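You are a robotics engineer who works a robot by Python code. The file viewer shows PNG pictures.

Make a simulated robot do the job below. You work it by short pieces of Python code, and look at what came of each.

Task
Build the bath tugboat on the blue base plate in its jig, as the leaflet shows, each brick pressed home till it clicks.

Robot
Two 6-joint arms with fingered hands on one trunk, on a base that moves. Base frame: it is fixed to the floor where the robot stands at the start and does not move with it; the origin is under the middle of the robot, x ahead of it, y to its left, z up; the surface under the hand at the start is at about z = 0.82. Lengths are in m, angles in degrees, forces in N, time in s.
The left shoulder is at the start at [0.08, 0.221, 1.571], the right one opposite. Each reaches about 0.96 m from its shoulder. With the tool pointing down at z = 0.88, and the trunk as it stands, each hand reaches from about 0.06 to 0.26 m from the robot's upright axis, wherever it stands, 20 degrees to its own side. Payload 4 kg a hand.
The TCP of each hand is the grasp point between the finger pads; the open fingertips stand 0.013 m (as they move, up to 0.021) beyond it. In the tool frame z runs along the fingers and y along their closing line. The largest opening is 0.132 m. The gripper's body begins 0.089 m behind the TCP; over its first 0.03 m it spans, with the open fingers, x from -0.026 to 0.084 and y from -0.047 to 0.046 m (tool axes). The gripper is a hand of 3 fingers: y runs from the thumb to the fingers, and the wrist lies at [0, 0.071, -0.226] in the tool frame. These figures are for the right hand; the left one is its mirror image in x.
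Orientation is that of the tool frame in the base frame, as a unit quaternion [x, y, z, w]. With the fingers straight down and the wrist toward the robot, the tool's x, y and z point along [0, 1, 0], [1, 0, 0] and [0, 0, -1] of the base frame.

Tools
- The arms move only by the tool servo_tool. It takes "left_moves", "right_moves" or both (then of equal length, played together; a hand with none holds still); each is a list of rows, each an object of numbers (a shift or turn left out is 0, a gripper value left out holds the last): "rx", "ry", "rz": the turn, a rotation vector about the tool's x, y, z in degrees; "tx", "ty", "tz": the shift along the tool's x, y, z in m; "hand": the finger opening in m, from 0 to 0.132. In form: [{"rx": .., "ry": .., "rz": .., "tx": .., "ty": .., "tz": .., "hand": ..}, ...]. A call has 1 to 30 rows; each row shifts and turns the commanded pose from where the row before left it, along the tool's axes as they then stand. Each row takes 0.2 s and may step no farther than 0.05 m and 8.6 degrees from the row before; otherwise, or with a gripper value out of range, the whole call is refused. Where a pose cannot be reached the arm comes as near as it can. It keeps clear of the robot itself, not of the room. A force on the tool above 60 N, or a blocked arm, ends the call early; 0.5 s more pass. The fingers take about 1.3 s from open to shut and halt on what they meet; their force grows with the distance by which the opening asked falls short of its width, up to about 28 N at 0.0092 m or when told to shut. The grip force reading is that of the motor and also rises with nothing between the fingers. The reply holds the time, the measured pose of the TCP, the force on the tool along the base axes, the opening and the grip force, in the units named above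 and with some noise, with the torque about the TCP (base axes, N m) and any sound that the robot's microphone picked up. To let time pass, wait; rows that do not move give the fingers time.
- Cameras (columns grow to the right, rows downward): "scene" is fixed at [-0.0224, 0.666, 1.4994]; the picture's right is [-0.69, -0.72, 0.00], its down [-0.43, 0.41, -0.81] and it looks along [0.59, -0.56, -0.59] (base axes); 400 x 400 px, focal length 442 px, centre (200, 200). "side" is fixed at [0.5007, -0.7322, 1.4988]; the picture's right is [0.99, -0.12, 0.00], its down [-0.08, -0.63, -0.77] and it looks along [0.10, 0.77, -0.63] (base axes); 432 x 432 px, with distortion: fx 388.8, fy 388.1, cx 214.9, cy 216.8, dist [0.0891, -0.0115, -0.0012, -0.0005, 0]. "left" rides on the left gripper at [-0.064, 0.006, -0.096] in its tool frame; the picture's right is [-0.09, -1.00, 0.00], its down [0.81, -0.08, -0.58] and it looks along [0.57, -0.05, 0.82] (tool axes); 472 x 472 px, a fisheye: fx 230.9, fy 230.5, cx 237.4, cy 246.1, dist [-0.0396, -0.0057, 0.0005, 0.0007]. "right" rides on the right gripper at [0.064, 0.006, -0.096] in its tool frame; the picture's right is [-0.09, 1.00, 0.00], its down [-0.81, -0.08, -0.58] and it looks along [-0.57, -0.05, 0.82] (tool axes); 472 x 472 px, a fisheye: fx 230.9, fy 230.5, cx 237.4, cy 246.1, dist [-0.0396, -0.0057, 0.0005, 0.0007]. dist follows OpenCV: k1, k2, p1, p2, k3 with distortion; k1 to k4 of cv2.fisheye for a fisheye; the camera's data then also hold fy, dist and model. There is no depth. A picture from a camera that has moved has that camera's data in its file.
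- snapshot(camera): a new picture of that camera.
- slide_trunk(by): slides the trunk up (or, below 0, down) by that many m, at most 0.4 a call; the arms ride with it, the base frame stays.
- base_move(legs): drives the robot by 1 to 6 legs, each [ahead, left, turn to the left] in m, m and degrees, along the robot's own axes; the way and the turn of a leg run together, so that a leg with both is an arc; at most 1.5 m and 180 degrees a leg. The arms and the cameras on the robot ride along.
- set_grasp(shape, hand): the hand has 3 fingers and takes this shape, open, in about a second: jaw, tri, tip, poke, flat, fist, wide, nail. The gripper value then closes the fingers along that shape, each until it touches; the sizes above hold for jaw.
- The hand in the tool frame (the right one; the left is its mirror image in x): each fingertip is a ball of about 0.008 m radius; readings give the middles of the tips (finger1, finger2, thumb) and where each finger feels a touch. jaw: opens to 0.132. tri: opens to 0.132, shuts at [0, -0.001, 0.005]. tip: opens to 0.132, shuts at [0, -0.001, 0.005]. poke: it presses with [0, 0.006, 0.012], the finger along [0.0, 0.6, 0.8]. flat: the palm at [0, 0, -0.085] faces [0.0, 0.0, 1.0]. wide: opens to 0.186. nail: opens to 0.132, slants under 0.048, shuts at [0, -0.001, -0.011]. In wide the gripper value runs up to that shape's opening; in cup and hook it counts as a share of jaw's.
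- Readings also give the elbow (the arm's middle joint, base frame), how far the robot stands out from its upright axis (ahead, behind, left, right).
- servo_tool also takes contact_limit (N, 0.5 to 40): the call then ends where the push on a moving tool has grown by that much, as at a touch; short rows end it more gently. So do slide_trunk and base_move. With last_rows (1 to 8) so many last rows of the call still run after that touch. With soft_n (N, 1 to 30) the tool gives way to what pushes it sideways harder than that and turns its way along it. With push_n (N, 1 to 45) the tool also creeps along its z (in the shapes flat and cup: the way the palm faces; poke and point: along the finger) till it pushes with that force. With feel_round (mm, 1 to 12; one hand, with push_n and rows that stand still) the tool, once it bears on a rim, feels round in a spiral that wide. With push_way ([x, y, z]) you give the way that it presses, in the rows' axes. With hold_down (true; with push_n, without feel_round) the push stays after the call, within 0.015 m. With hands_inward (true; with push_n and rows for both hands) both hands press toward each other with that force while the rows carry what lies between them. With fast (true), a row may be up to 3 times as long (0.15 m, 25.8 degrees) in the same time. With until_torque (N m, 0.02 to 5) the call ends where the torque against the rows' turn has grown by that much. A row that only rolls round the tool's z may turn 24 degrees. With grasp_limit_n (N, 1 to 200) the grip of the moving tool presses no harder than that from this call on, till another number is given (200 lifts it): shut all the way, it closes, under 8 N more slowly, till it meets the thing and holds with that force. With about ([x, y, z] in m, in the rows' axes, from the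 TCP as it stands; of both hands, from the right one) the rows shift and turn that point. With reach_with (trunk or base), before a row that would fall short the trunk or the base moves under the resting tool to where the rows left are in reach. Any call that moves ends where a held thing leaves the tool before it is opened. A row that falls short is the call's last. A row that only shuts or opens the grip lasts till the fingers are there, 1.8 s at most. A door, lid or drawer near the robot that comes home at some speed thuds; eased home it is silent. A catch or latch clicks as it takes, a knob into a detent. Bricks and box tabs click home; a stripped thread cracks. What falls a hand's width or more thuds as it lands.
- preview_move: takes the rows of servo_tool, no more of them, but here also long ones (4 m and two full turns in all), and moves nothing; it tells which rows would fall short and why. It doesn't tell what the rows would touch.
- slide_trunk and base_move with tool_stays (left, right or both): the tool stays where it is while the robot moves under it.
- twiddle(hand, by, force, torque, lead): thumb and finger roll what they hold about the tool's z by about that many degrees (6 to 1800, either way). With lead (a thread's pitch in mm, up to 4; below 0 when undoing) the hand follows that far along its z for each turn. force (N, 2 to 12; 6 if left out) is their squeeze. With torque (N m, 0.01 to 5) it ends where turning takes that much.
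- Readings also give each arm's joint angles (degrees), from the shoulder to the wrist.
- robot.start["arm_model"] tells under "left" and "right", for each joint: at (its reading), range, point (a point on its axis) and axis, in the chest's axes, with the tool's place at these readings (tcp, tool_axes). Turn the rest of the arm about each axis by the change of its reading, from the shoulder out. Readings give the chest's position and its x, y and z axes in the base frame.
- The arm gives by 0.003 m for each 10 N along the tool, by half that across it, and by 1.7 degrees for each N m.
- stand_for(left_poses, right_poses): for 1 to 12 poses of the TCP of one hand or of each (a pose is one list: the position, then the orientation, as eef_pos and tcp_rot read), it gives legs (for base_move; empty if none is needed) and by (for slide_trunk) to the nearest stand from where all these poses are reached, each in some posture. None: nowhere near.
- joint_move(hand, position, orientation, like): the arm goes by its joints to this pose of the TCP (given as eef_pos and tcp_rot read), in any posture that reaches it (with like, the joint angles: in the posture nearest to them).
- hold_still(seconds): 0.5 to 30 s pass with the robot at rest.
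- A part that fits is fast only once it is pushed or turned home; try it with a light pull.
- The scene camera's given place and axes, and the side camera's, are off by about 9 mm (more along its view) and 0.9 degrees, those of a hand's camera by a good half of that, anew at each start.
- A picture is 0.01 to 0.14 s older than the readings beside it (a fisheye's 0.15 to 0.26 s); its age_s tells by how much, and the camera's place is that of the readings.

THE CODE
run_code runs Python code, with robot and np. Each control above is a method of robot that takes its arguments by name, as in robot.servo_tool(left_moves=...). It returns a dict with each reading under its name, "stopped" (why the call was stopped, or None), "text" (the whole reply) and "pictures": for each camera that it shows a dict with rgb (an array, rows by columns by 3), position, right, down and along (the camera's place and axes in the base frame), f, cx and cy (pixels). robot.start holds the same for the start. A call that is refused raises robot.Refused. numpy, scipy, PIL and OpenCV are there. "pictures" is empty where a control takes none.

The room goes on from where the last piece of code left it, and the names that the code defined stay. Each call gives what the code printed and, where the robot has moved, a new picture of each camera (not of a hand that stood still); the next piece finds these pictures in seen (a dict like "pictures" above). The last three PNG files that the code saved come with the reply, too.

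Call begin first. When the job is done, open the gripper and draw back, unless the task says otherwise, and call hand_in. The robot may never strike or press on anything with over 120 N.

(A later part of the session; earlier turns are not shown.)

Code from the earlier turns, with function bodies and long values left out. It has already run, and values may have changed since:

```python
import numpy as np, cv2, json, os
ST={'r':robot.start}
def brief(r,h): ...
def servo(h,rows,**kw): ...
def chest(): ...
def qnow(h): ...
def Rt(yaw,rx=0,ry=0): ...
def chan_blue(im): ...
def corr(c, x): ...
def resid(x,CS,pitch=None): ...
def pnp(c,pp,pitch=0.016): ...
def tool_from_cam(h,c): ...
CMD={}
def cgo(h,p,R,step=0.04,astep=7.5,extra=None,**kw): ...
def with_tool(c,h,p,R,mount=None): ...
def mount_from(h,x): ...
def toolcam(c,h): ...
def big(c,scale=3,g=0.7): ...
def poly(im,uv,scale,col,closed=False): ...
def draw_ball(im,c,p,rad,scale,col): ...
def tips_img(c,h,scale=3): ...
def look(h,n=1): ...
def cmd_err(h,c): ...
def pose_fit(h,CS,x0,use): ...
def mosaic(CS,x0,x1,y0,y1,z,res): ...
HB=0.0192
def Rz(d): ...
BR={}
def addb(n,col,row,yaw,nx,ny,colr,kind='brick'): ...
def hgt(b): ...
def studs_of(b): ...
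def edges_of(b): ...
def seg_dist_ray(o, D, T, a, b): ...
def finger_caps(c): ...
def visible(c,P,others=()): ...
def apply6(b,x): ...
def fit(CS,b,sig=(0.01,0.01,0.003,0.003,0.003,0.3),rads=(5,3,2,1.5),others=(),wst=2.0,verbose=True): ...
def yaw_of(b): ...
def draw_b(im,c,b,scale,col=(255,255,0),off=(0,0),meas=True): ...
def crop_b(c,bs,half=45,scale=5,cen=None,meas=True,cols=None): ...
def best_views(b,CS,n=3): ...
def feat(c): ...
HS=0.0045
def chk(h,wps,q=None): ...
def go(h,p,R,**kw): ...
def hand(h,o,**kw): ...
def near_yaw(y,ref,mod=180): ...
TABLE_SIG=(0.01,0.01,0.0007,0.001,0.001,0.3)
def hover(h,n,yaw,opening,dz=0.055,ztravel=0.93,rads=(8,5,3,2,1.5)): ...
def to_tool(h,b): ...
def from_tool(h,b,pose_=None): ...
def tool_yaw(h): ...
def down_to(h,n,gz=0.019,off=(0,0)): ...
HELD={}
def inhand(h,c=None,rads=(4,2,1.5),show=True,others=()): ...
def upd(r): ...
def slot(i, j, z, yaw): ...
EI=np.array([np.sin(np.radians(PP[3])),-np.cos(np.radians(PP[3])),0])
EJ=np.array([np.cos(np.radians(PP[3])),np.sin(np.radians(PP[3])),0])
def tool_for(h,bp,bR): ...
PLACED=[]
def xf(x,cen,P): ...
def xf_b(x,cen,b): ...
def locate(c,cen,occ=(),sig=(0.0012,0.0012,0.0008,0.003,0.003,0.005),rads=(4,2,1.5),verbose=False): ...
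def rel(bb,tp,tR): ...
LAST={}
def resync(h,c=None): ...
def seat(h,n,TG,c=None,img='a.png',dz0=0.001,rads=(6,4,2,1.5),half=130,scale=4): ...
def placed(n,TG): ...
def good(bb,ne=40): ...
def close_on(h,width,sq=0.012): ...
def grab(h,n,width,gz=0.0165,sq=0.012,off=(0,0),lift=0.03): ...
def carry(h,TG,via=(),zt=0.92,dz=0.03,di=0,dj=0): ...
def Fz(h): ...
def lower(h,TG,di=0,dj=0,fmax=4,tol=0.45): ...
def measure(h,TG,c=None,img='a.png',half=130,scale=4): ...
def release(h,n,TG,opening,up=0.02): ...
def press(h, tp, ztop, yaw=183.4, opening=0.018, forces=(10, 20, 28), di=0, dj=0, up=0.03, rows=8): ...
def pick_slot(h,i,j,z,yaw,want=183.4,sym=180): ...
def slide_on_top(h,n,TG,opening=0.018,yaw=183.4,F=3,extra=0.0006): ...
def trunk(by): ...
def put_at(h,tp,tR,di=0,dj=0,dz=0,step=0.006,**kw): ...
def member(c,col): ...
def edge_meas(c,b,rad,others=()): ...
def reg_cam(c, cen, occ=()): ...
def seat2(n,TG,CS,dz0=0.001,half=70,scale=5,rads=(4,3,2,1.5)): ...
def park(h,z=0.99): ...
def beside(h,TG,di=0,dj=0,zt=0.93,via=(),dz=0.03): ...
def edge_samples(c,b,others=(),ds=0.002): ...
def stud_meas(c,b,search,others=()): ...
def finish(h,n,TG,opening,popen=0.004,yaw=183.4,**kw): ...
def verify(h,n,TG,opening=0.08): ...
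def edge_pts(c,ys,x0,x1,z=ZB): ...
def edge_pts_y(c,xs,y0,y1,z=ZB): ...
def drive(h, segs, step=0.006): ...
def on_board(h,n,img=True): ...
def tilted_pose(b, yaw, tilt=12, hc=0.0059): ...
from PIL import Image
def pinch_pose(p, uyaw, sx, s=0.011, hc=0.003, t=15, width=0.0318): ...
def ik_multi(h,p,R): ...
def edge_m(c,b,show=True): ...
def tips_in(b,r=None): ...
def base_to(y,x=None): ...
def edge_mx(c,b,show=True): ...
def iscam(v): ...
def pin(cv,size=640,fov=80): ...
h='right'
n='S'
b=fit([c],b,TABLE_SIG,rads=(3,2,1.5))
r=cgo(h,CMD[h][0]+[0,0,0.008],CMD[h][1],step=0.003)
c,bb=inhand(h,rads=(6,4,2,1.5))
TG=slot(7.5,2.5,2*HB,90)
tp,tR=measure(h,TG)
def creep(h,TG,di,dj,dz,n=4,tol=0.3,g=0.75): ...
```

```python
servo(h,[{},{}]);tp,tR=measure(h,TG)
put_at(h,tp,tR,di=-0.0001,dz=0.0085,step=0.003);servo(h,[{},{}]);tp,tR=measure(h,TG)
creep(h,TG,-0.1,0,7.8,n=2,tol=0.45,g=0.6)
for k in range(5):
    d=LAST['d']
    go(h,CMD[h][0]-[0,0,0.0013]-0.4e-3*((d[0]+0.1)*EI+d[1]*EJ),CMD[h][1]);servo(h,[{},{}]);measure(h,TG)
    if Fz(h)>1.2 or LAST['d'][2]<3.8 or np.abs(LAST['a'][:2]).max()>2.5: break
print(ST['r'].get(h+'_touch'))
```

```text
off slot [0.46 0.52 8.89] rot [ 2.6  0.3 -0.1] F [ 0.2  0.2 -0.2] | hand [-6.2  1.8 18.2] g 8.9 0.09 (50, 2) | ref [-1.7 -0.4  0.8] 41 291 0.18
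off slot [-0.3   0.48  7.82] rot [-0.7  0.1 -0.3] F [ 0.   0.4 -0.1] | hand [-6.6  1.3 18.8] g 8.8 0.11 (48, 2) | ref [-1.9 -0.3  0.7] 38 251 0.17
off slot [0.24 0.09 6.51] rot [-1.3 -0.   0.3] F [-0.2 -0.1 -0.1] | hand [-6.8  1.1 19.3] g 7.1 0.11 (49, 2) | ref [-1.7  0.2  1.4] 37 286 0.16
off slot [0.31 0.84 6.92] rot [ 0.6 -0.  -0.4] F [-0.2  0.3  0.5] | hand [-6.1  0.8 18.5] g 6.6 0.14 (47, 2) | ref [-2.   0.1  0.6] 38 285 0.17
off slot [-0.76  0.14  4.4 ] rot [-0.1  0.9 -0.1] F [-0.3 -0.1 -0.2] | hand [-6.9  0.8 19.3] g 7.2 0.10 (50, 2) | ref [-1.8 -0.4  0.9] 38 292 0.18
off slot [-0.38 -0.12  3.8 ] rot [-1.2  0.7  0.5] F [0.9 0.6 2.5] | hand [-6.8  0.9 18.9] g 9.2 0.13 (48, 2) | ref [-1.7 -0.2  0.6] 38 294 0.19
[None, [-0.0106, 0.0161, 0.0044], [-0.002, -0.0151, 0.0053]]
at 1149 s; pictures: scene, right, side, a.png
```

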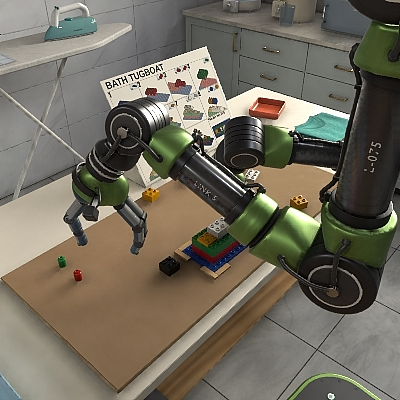

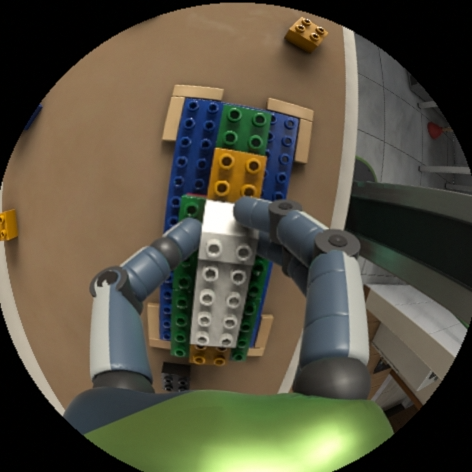

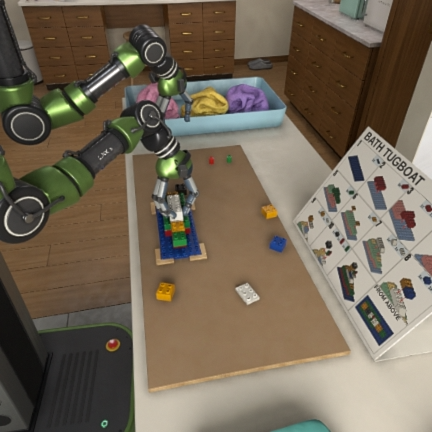

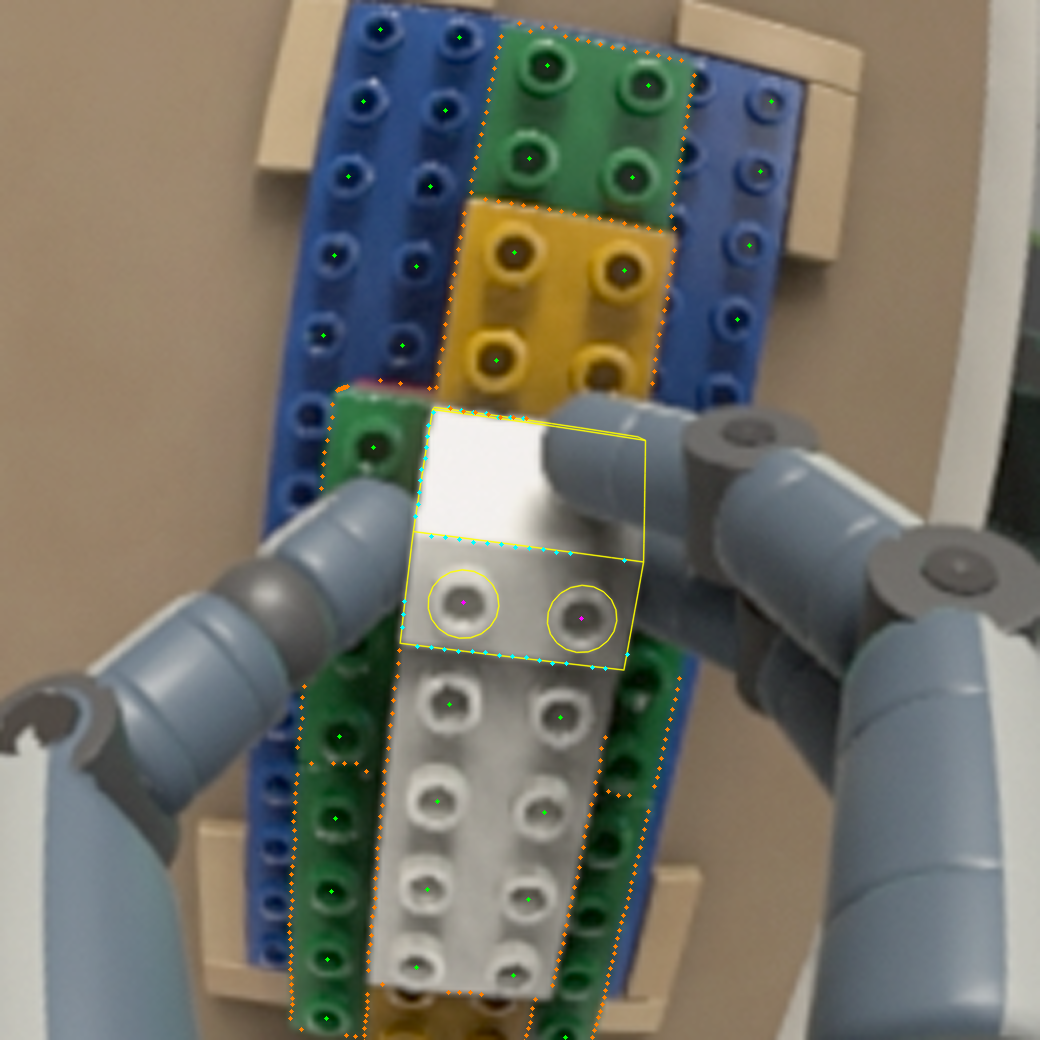

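```python
tp,tR=release(h,n,TG,0.042,up=0.025)
p,R=CMD[h];go(h,p+[0,0,0.025],R,step=0.01)
go(h,[tp[0],tp[1],0.96],Rt(183.4))
r=upd(robot.set_grasp(shape='poke',hand=h));r=servo(h,[{},{}]);print(r[h+'_fingertips'],r[h+'_opening'],r[h+'_shape'])
resync(h)
tp,tR=seat(h,n,TG,dz0=0.0038,img='b.png')
```

```text
t=1150.0 right p=[0.5032 0.0438 0.8987] yaw=-162.3 z=[-0.024  -0.3593 -0.9329] F=[0.4, 0.7, 0.1] T=[0.0, -0.01, 0.01] open=0.0427 g=0.0 stop=None
S off slot (i,j,z) mm [-0.67 -0.09  4.74] rot [-1.25  2.52  0.35] res 0.17 (65, 2) | ref [-2.  -0.5  0.8] 45 320 0.17
[[0.0118, 0.0127, -0.0214], [-0.0119, 0.0132, -0.0209], [0.0002, 0.0257, -0.0126]] 0.0 poke
S off slot (i,j,z) mm [ 0.54 -0.11  5.51] rot [-0.3   1.65  0.02] res 0.19 (75, 2) | ref [ 0.4  0.8 -0. ] 34 229 0.15
at 1158 s; pictures: scene, right, side, a.png, b.png
```

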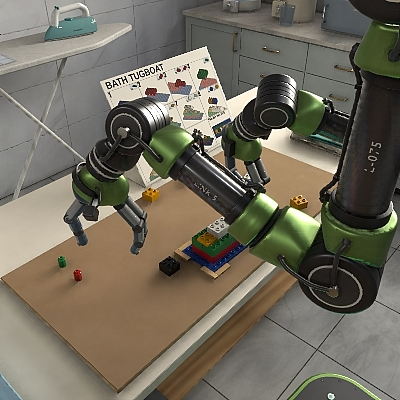

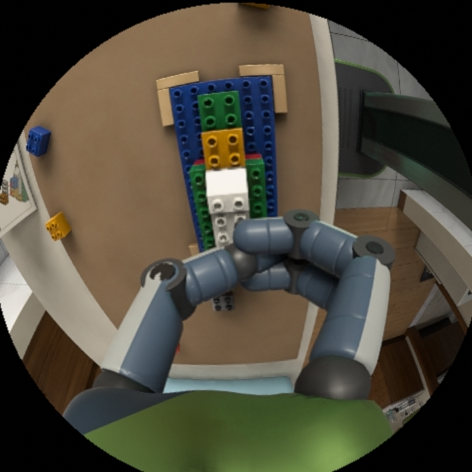

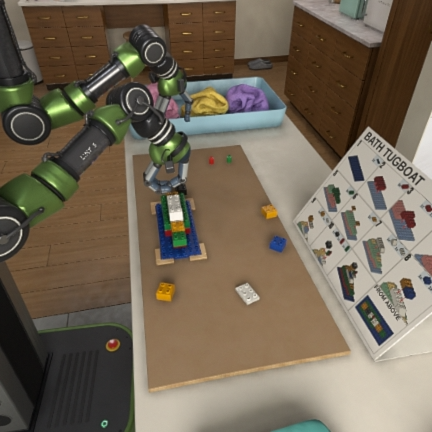

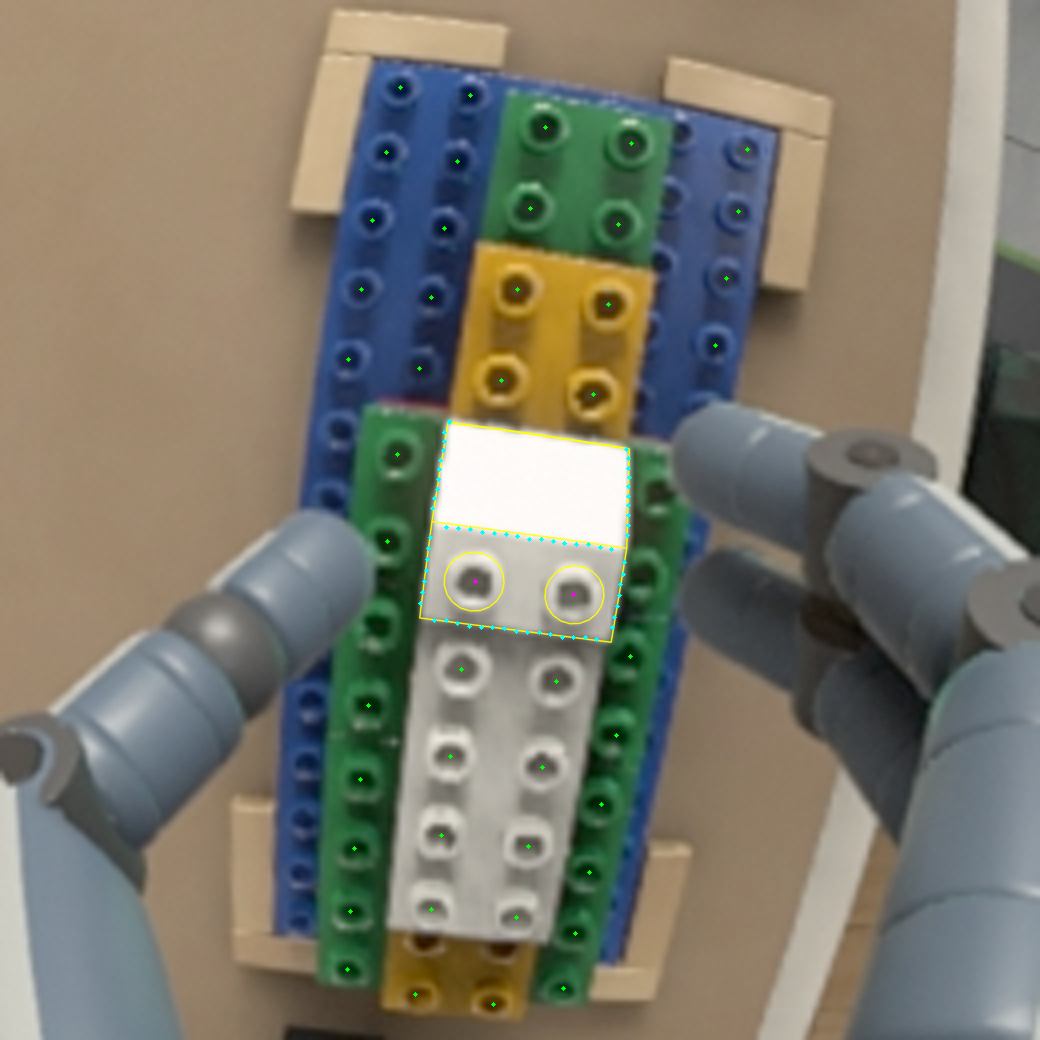

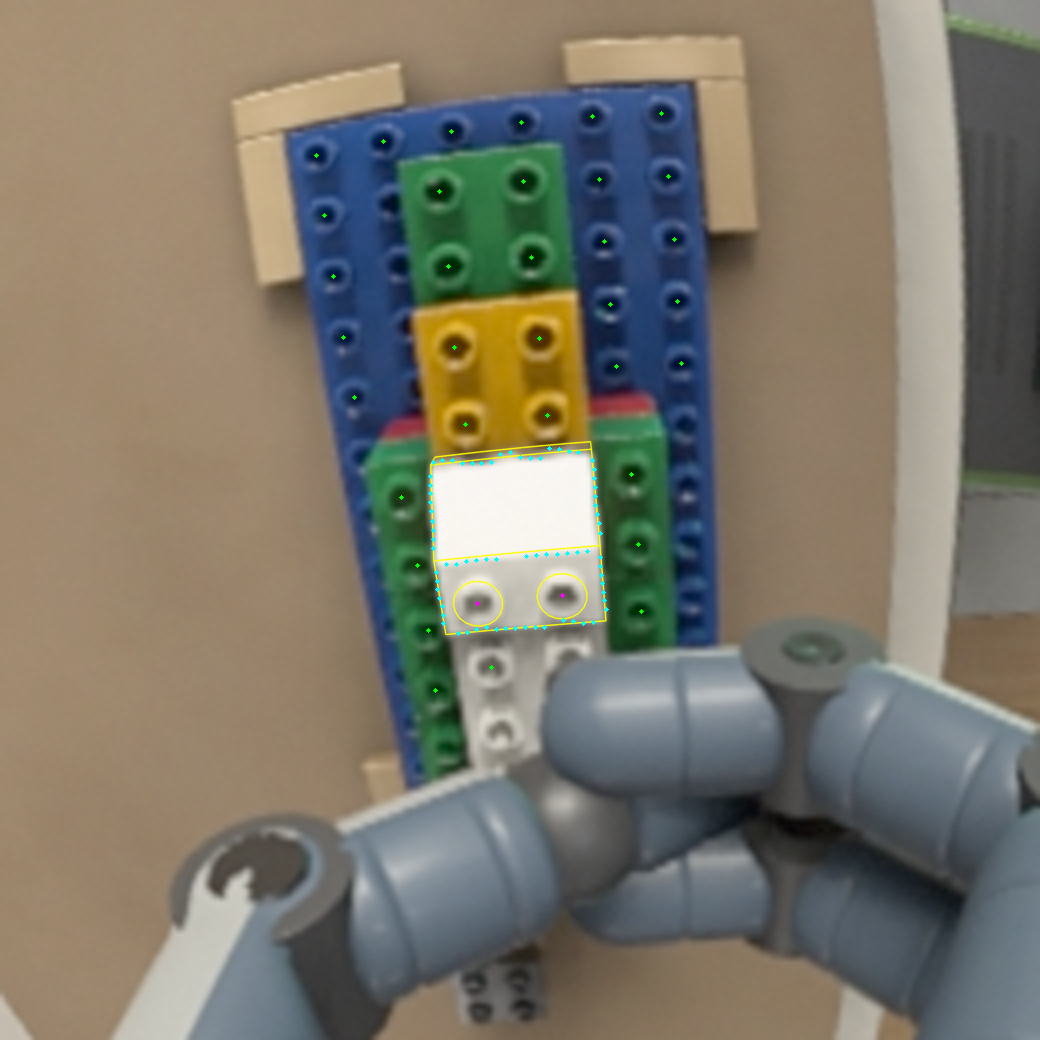

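```python
r=servo(h,[{'hand':0.132},{},{}]);print(r[h+'_fingertips'],r[h+'_opening'],r[h+'_shape'],r[h+'_grip_force'])
```

```text
[[0.0118, 0.0127, -0.0214], [-0.0119, 0.0132, -0.0209], [0.0002, 0.0257, -0.0126]] 0.0 poke 0.1
at 1158 s; pictures: scene, side
```

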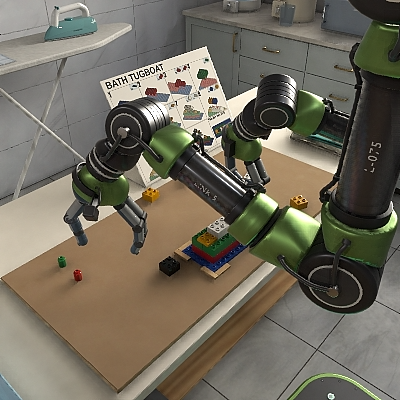

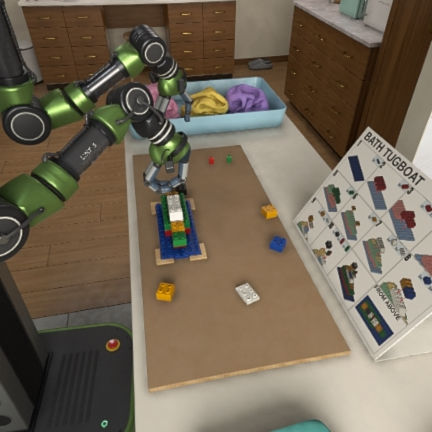

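```python
q=tp-0.0075*EI
zt=tp[2]+HB+HS+0.004
go(h,[q[0],q[1],zt+0.03],Rt(183.4),step=0.01)
go(h,[q[0],q[1],zt+0.016],Rt(183.4),step=0.005)
r=servo(h,[{}]*8,push_n=4,push_way=[0,0,1]);brief(r,h);print(r.get(h+'_touch'),r[h+'_fingertips'])
s=robot.snapshot(camera=h);Image.fromarray(s['pictures'][h]['rgb'][126:386,106:366]).resize((1040,1040),Image.LANCZOS).save('a.png')
```

```text
t=1162.4 right p=[0.4995 0.0495 0.9063] yaw=-176.4 z=[ 0.0015 -0.0014 -1.    ] F=[0.1, 0.4, 0.1] T=[0.03, -0.01, -0.01] open=0.0 g=0.1 stop=None
None [[0.0118, 0.0127, -0.0214], [-0.0119, 0.0132, -0.0209], [0.0002, 0.0257, -0.0126]]
at 1162 s; pictures: scene, right, side, a.png
```

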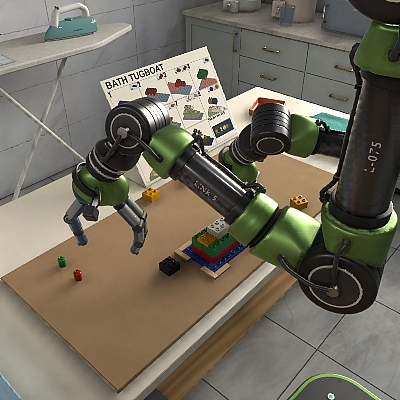

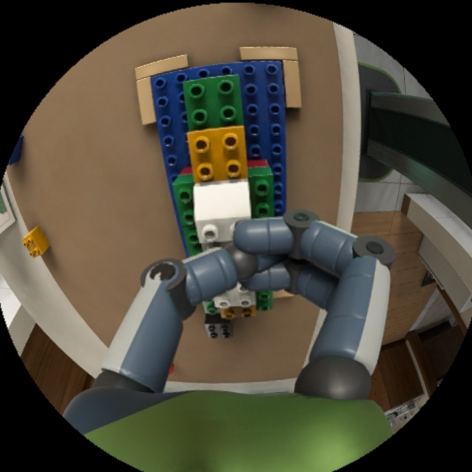

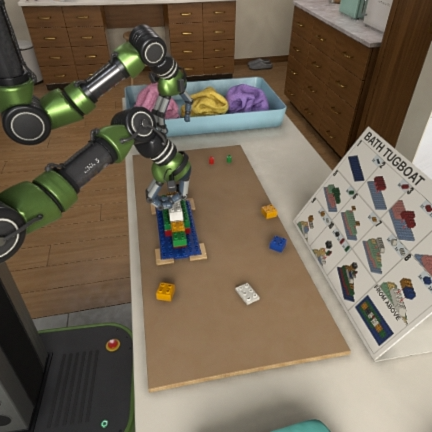

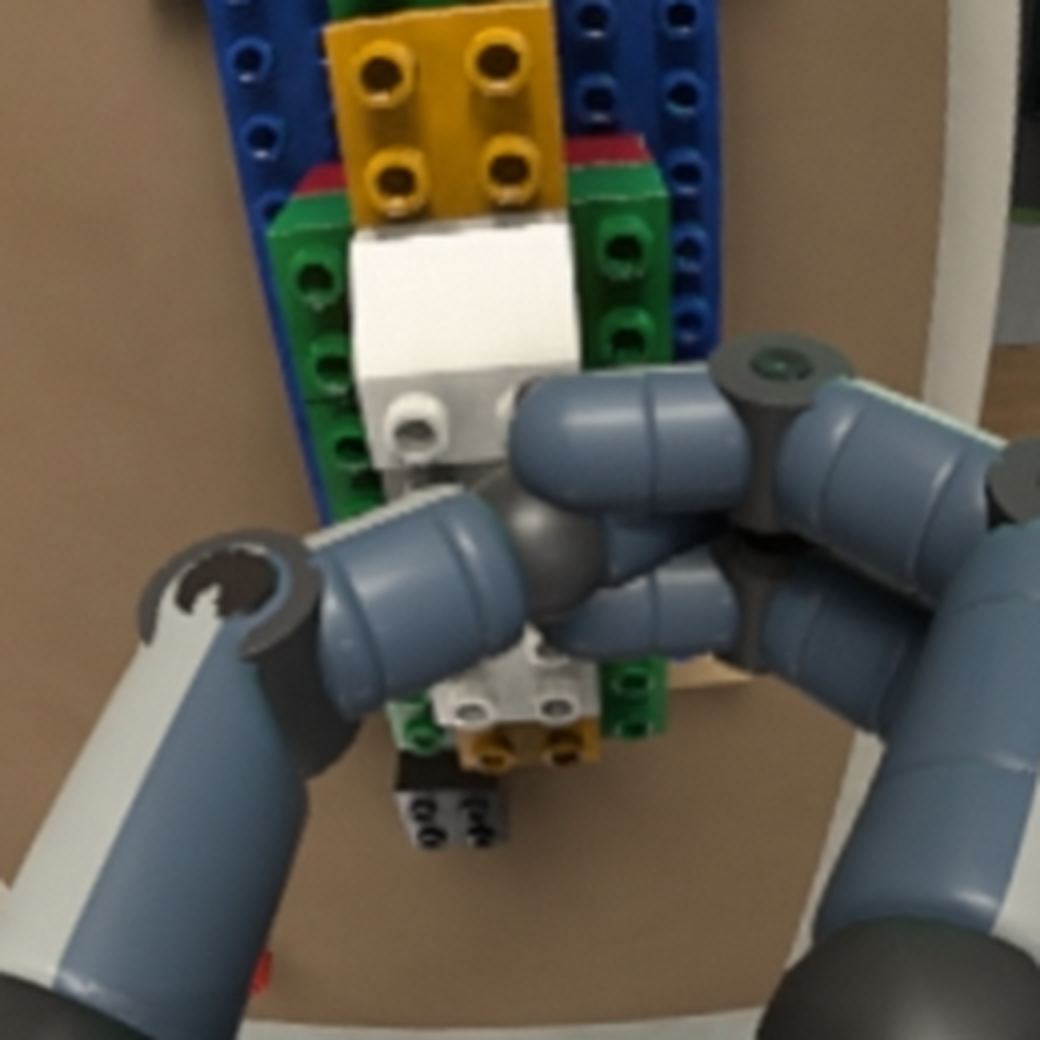

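```python
resync(h);p,R=CMD[h];go(h,[p[0],p[1],0.97],Rt(183.4),step=0.015)
go(h,[0.52,-0.30,0.99],Rt(140))
r=upd(robot.set_grasp(shape='jaw',hand=h));hand(h,0.06)
trunk(0.09)
h='left'
go(h,[0.50,0.20,0.99],Rt(240),extra={'hand':0.06})
q=TG[0]
go(h,[q[0],q[1]+0.015,0.96],Rt(273.4));go(h,[q[0],q[1]+0.015,0.945],Rt(273.4))
resync(h);print(qnow(h))
tp,tR=seat(h,n,TG,dz0=0.0038)
```

```text
[0.0919, -0.0048, 1.5511]
  limit left [0.499 0.058 0.96 ] [ -34.    1.    0.   96.  -35. -115.  -65.] 0.08
Traceback (most recent call last):
  File "code164", line 9, in <module>
    go(h,[q[0],q[1]+0.015,0.96],Rt(273.4));go(h,[q[0],q[1]+0.015,0.945],Rt(273.4))
    ~~^^^^^^^^^^^^^^^^^^^^^^^^^^^^^^^^^^^^
  File "code33", line 20, in go
    assert chk(h,[(p,R)]),'reach'
           ~~~^^^^^^^^^^^
AssertionError: reach
at 1175 s; pictures: scene, right, left, side
```

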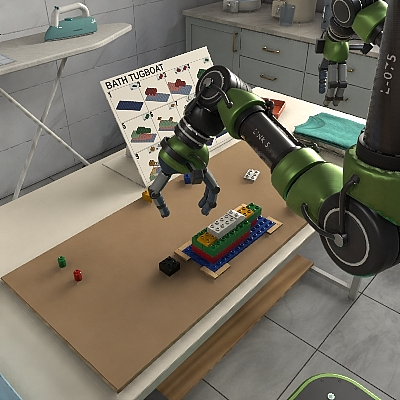

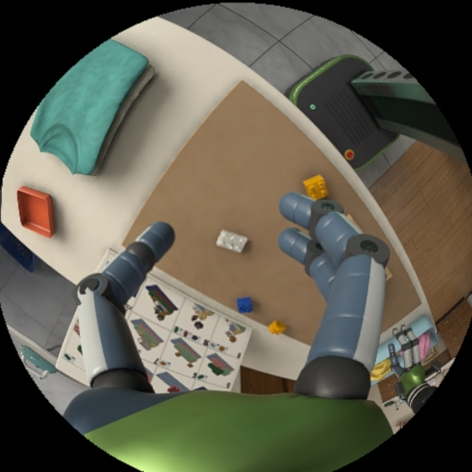

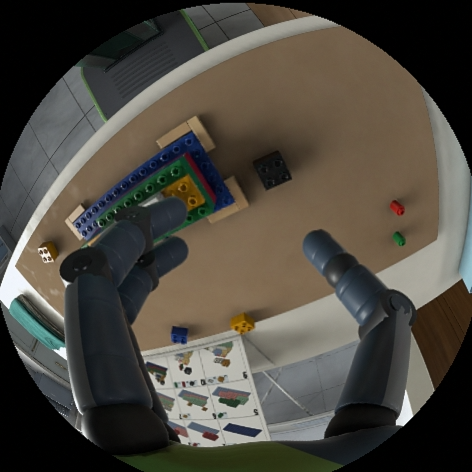

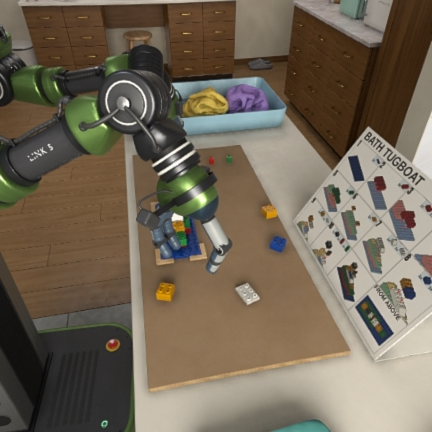

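```python
q=TG[0]-0.0078*EI-0.0105*EJ
go(h,[q[0],q[1],0.975],Rt(183.4));go(h,[q[0],q[1],0.94],Rt(183.4),step=0.012)
resync(h);tp,tR=seat(h,n,TG,dz0=0.0038)
ck=press(h,tp,tp[2]+HB+HS,yaw=183.4,opening=0.004,forces=(6,12,18,24),di=-0.0078,dj=-0.0105)
ok=verify(h,n,TG)
if ck: placed(n,TG)
```

```text
S off slot (i,j,z) mm [0.32 0.24 3.89] rot [ 0.32 -1.32  0.3 ] res 0.11 (76, 2) | ref [1.  0.9 0.1] 44 294 0.16
t=1185.3 left p=[0.49   0.05   0.9136] yaw=-176.3 z=[ 0.0028  0.0001 -1.    ] F=[-0.9, 1.5, 4.0] T=[-0.01, -0.07, -0.01] open=0.0048 g=0.0 stop=None
t=1187.6 left p=[0.4889 0.0511 0.9121] yaw=-176.3 z=[ 0.0086 -0.0026 -1.    ] F=[-0.5, 1.6, 9.7] T=[0.06, -0.17, 0.03] open=0.0043 g=0.0 stop=None
   [heard] click
t=1189.4 left p=[0.4882 0.0503 0.91  ] yaw=-176.4 z=[ 0.0114 -0.0025 -0.9999] F=[-4.9, 0.5, 17.7] T=[0.01, -0.19, 0.01] open=0.0042 g=0.0 stop=None
CLICK
S off slot (i,j,z) mm [0.46 0.15 0.13] rot [ 0.27 -0.91  0.15] res 0.11 (45, 2) | ref [ 0.4 -0.9  0.4] 46 255 0.20
home
at 1193 s; pictures: scene, left, side, a.png
```

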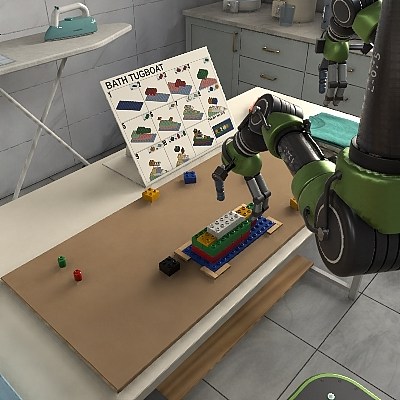

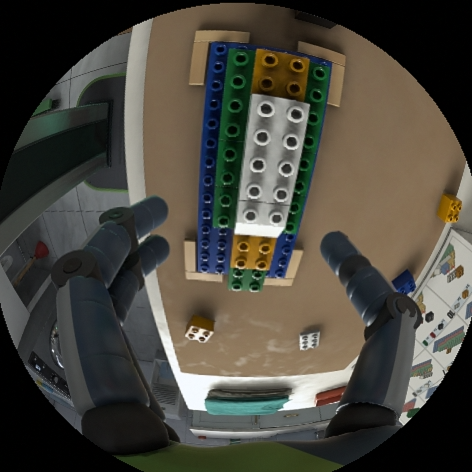

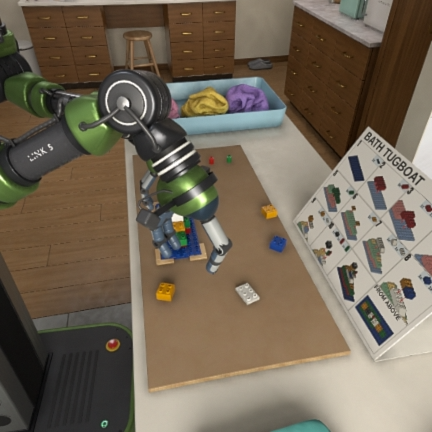

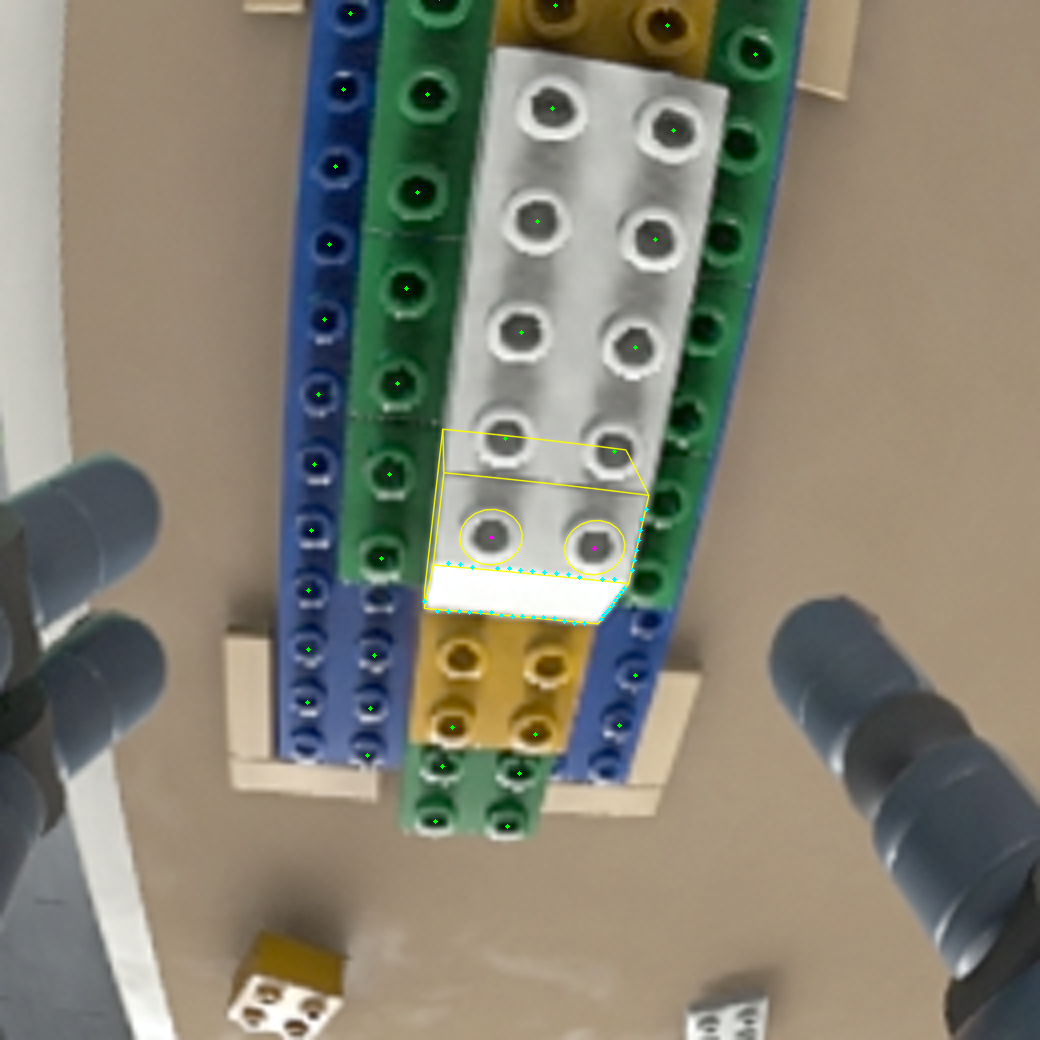

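```python
n='Ya'
print(ik_multi(h,BR[n]['p']+[0,0,0.018],Rt(193.9)))
c=hover(h,n,193.9,0.046,ztravel=0.96)
grab(h,n,0.0318,gz=0.0175,sq=0.011)
```

```text
[array([ -15.,   39.,    0.,   18.,  -42.,  -28., -119.])]
cmd err (array([ 2. , -0.7,  0.5]), array([-0.19, -0.04, -0.26]))
Ya [0.7521 0.091  0.8295] yaw 14.0 up [0. 0.] res 0.14 (86, 4)
t=1199.8 left p=[0.7549 0.0905 0.8476] yaw=-166.5 z=[ 0.0022 -0.0069 -1.    ] F=[0.1, 0.8, 0.3] T=[0.0, 0.01, -0.04] open=0.0455 g=0.0 stop=None
Ya [0.7527 0.0898 0.8303] yaw 14.0 up [0. 0.] res 0.09 (84, 4)
in tool mm [ 1.3041 -0.2515 16.713 ]
t=1203.7 left p=[0.7544 0.0908 0.8474] yaw=-166.5 z=[ 0.0022 -0.0069 -1.    ] F=[-0.8, -0.4, -0.6] T=[-0.01, -0.01, 0.01] open=0.029 g=25.5 stop=None
[[-0.0116, 0.0216, 0.0056], [0.0121, 0.0214, 0.0048], [0.0002, -0.0203, 0.0028]] [[-0.0121, 0.0158, 0.0047], [0.0114, 0.0156, 0.0049], [-0.0006, -0.0148, 0.0027]]
in hand Ya mm [ 1.5  1.  15.1] up [-1.2  1.2] yaw -90.4 res 0.13 (62, 4) open 0.029 g 25.5
[[-0.0116, 0.0216, 0.0056], [0.0121, 0.0214, 0.0048], [0.0002, -0.0203, 0.0028]] [[-0.013, 0.016, 0.0052], [0.0113, 0.0155, 0.0051], [-0.0001, -0.0149, 0.0025]]
at 1205 s; pictures: scene, left, side, a.png
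```

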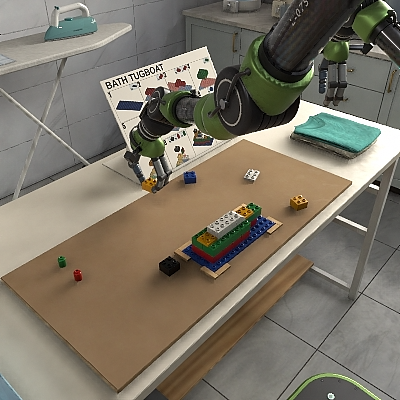

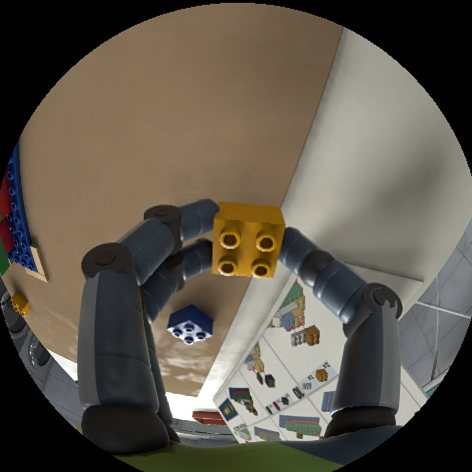

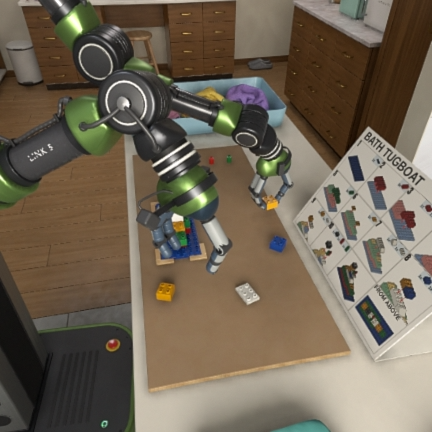

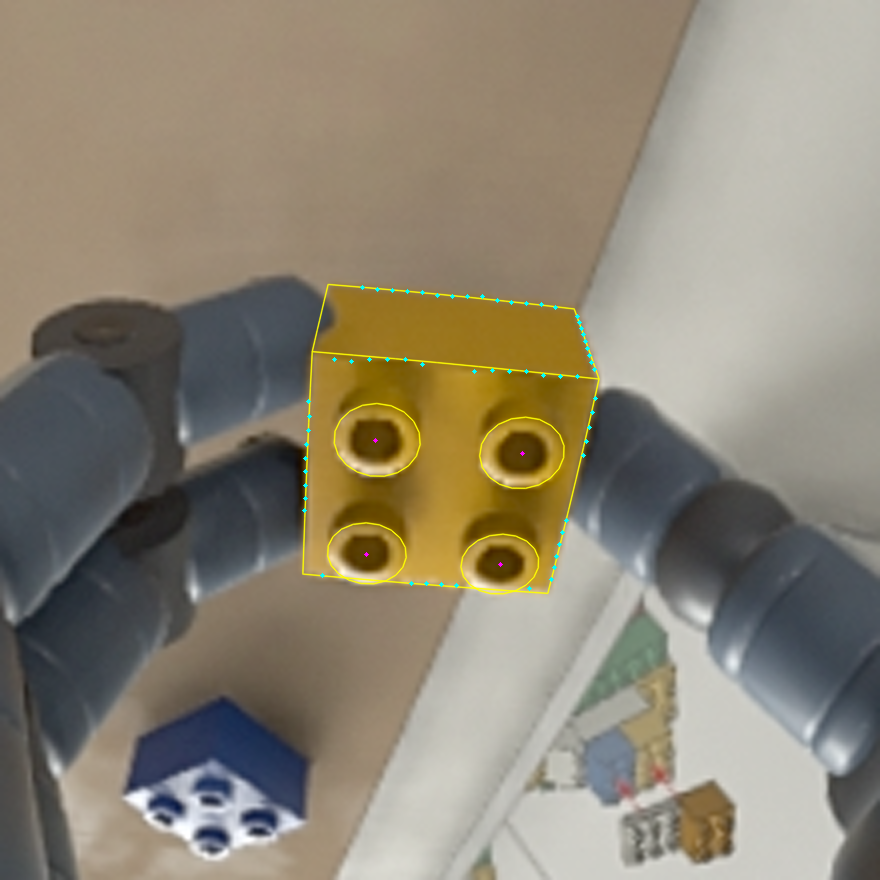

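```python
TG=pick_slot(h,3.5,2.5,3*HB,0,sym=90)
p,R=CMD[h];go(h,[p[0]-0.04,p[1]+0.01,0.91],R,step=0.015)
tp,tR=carry(h,TG,zt=0.96,dz=0.025)
assert good(LAST['bb'],20)
put_at(h,tp,tR,dz=0.012);tp,tR=measure(h,TG)
print(lower(h,TG,fmax=2),ST['r'].get(h+'_touch'))
```

```text
off slot [-0.11 -0.01 24.48] rot [ 0.9  0.2 -0.1] F [ 0.   0.  -0.3] | hand [ 1.3  0.7 15.1] g 24.5 0.13 (65, 4) | ref [0.3 0.1 0.6] 16 241 0.13
off slot [-0.53  0.33 12.32] rot [-0.1 -0.2  0.3] F [0.  0.1 0.3] | hand [ 1.5  0.1 15.3] g 24.9 0.13 (65, 4) | ref [ 0.6 -0.6  0. ] 19 249 0.14
off slot [-0.28  0.23  5.65] rot [-0.4 -0.2  0.1] F [ 0.2 -0.3 -0. ] | hand [ 1.4  0.2 15.1] g 24.7 0.12 (70, 4) | ref [ 0.3 -0.9  0.8] 17 254 0.16
off slot [ 0.13 -0.32  3.88] rot [-0.1 -0.7 -0.4] F [-0.4  0.4  1.5] | hand [ 1.5  0.4 14.9] g 24.7 0.13 (72, 4) | ref [ 0.5 -0.8  0.3] 20 249 0.14
off slot [1.02 0.3  2.82] rot [-0.  -0.3 -0.2] F [0.2 0.2 2.1] | hand [ 1.4  0.2 14.9] g 24.5 0.11 (66, 4) | ref [-0.1  0.1  0.1] 20 247 0.13
True [[-0.0116, 0.0155, 0.0042], [0.0114, 0.0146, 0.0037], [-0.0004, -0.0158, 0.0024]]
at 1219 s; pictures: scene, left, side, a.png
```

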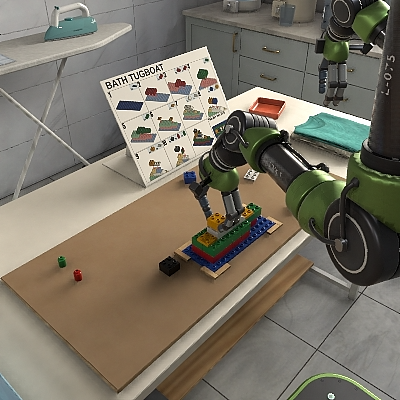

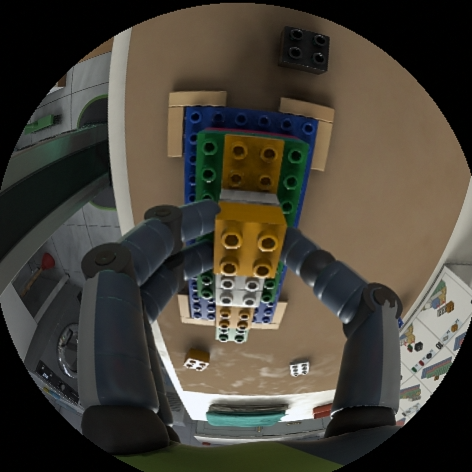

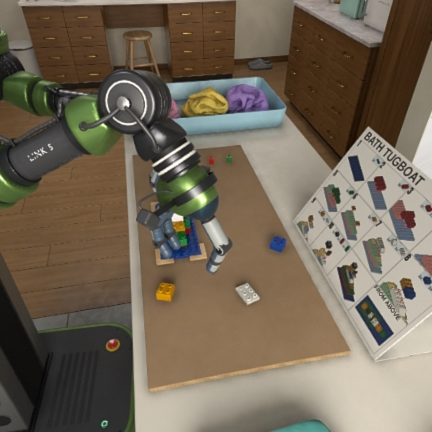

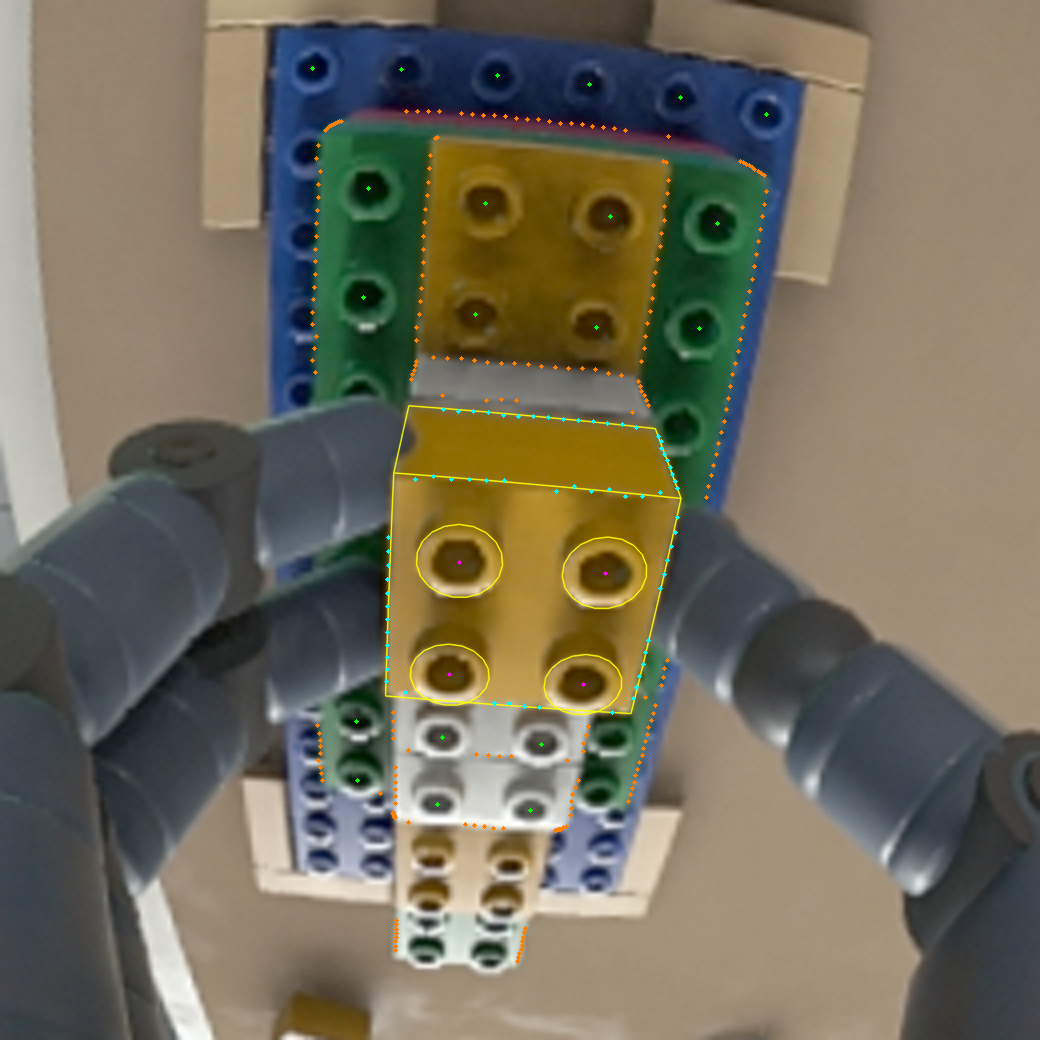

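```python
go(h,CMD[h][0]-0.0006*EI,CMD[h][1]);servo(h,[{}]);measure(h,TG)
finish(h,n,TG,0.046,forces=(10,20,28))
print([b['n'] for b in PLACED])
```

```text
off slot [0.91 0.21 2.94] rot [-0.1 -0.6 -0.3] F [ 0.9 -1.8  1.3] | hand [ 1.5  0.3 14.8] g 25.5 0.13 (61, 4) | ref [-0.1  0.5  0.1] 20 246 0.15
t=1221.1 left p=[0.4968 0.1091 0.9144] yaw=-177.6 z=[-0.023   0.0193 -0.9995] F=[0.2, 0.0, -0.2] T=[-0.01, 0.01, 0.05] open=0.0469 g=0.0 stop=None
Ya off slot (i,j,z) mm [0.75 0.12 3.12] rot [-0.55 -1.   -0.06] res 0.18 (85, 4) | ref [0.2 0.5 0.7] 24 287 0.13
   [heard] click
t=1229.6 left p=[0.4964 0.1096 0.9333] yaw=-177.2 z=[ 0.0029 -0.0028 -1.    ] F=[-0.4, 1.2, 8.8] T=[0.02, 0.01, -0.02] open=0.0038 g=0.0 stop=None
CLICK
Ya off slot (i,j,z) mm [0.77 0.17 0.1 ] rot [-0.1  -1.48  0.01] res 0.18 (84, 4) | ref [0.6 1.7 0.5] 29 339 0.16
home
['Ra', 'Rb', 'Rc', 'Rd', 'R3', 'Ga', 'Gb', 'Ge', 'Gd', 'Gc', 'Pb', 'Pa', 'W', 'S', 'Ya']
at 1233 s; pictures: scene, left, side, a.png
```

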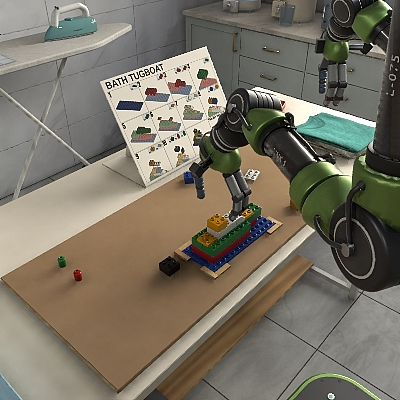

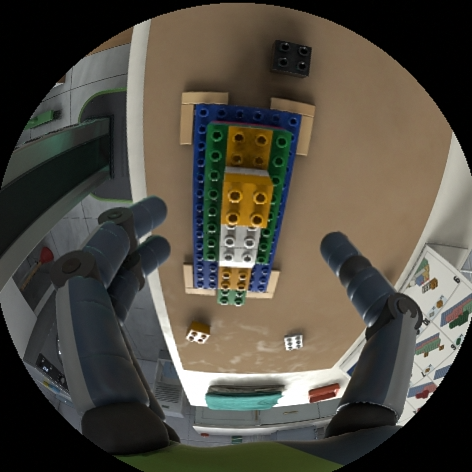

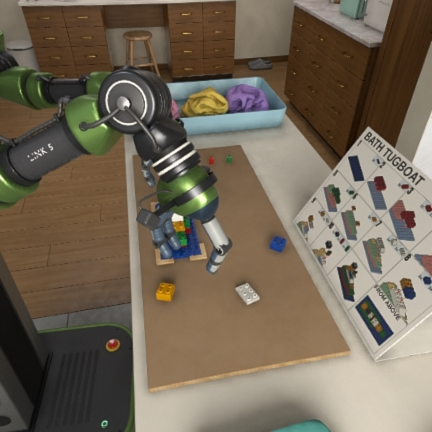

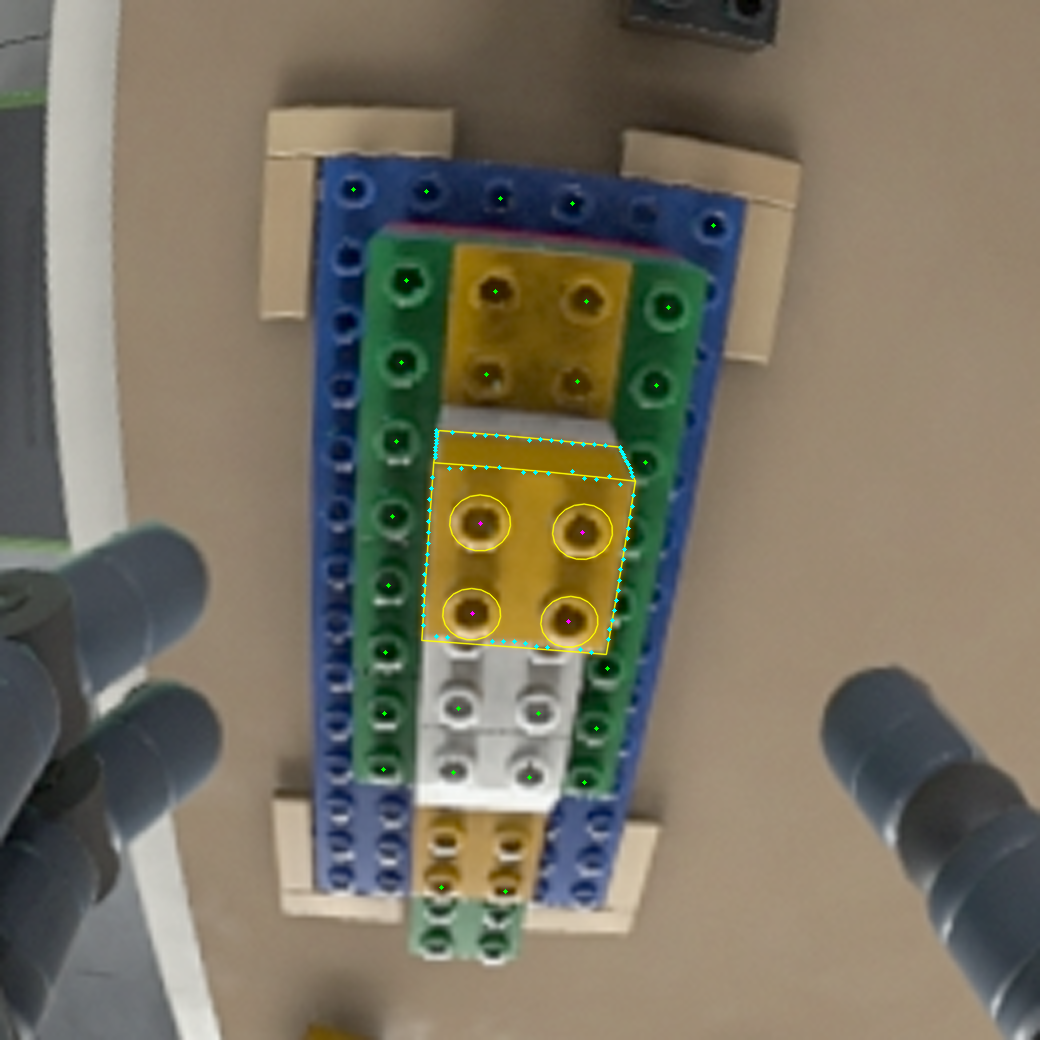

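```python
p,R=CMD[h];go(h,[p[0],p[1],1.0],R,step=0.02);go(h,[0.52,0.36,1.08],Rt(220))
trunk(-0.07)
h='right';n='B'
print(CMD['left'][0],CMD['right'][0],ik_multi(h,BR[n]['p']+[0,0,0.018],Rt(144.2)))
c=hover(h,n,144.2,0.046,ztravel=0.96)
grab(h,n,0.0318,gz=0.018,sq=0.009,off=(0.0015,0))
```

```text
[0.0907, -0.0042, 1.4824]
[0.5191 0.3594 1.011 ] [ 0.5191 -0.2987  1.0081] [array([ -23.,   37.,    0.,   37.,  -40.,  -58., -104.])]
cmd err (array([-1. , -0.5,  1.2]), array([ 0.28, -0.05, -0.09]))
B [ 0.7448 -0.0398  0.8302] yaw -35.4 up [-0. -0.] res 0.09 (89, 4)
t=1245.6 right p=[ 0.7442 -0.0404  0.8479] yaw=144.8 z=[-0.0028  0.0053 -1.    ] F=[-1.6, -0.4, -0.1] T=[0.02, -0.03, 0.02] open=0.0461 g=0.0 stop=None
B [ 0.7454 -0.0407  0.8304] yaw -35.7 up [-0. -0.] res 0.10 (85, 4)
in tool mm [-1.0744 -0.988  17.8611]
t=1249.2 right p=[ 0.7442 -0.0404  0.848 ] yaw=144.8 z=[-0.0028  0.0053 -1.    ] F=[0.4, -0.3, -0.1] T=[-0.01, 0.02, -0.01] open=0.0288 g=18.1 stop=None
[[0.0122, 0.0208, 0.0052], [-0.0117, 0.0222, 0.0044], [0.0002, -0.0216, 0.003]] [[0.0108, 0.0162, 0.0061], [-0.0116, 0.0157, 0.0048], [-0.0001, -0.0158, 0.0029]]
in hand B mm [-1.7  0.6 17.5] up [1.3 0.3] yaw -91.3 res 0.16 (52, 4) open 0.0288 g 17.7
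[[0.0122, 0.0208, 0.0052], [-0.0117, 0.0222, 0.0044], [0.0002, -0.0216, 0.003]] [[0.0115, 0.016, 0.0047], [-0.0122, 0.0161, 0.0055], [-0.0002, -0.0162, 0.0027]]
at 1251 s; pictures: scene, right, left, side, a.png
```

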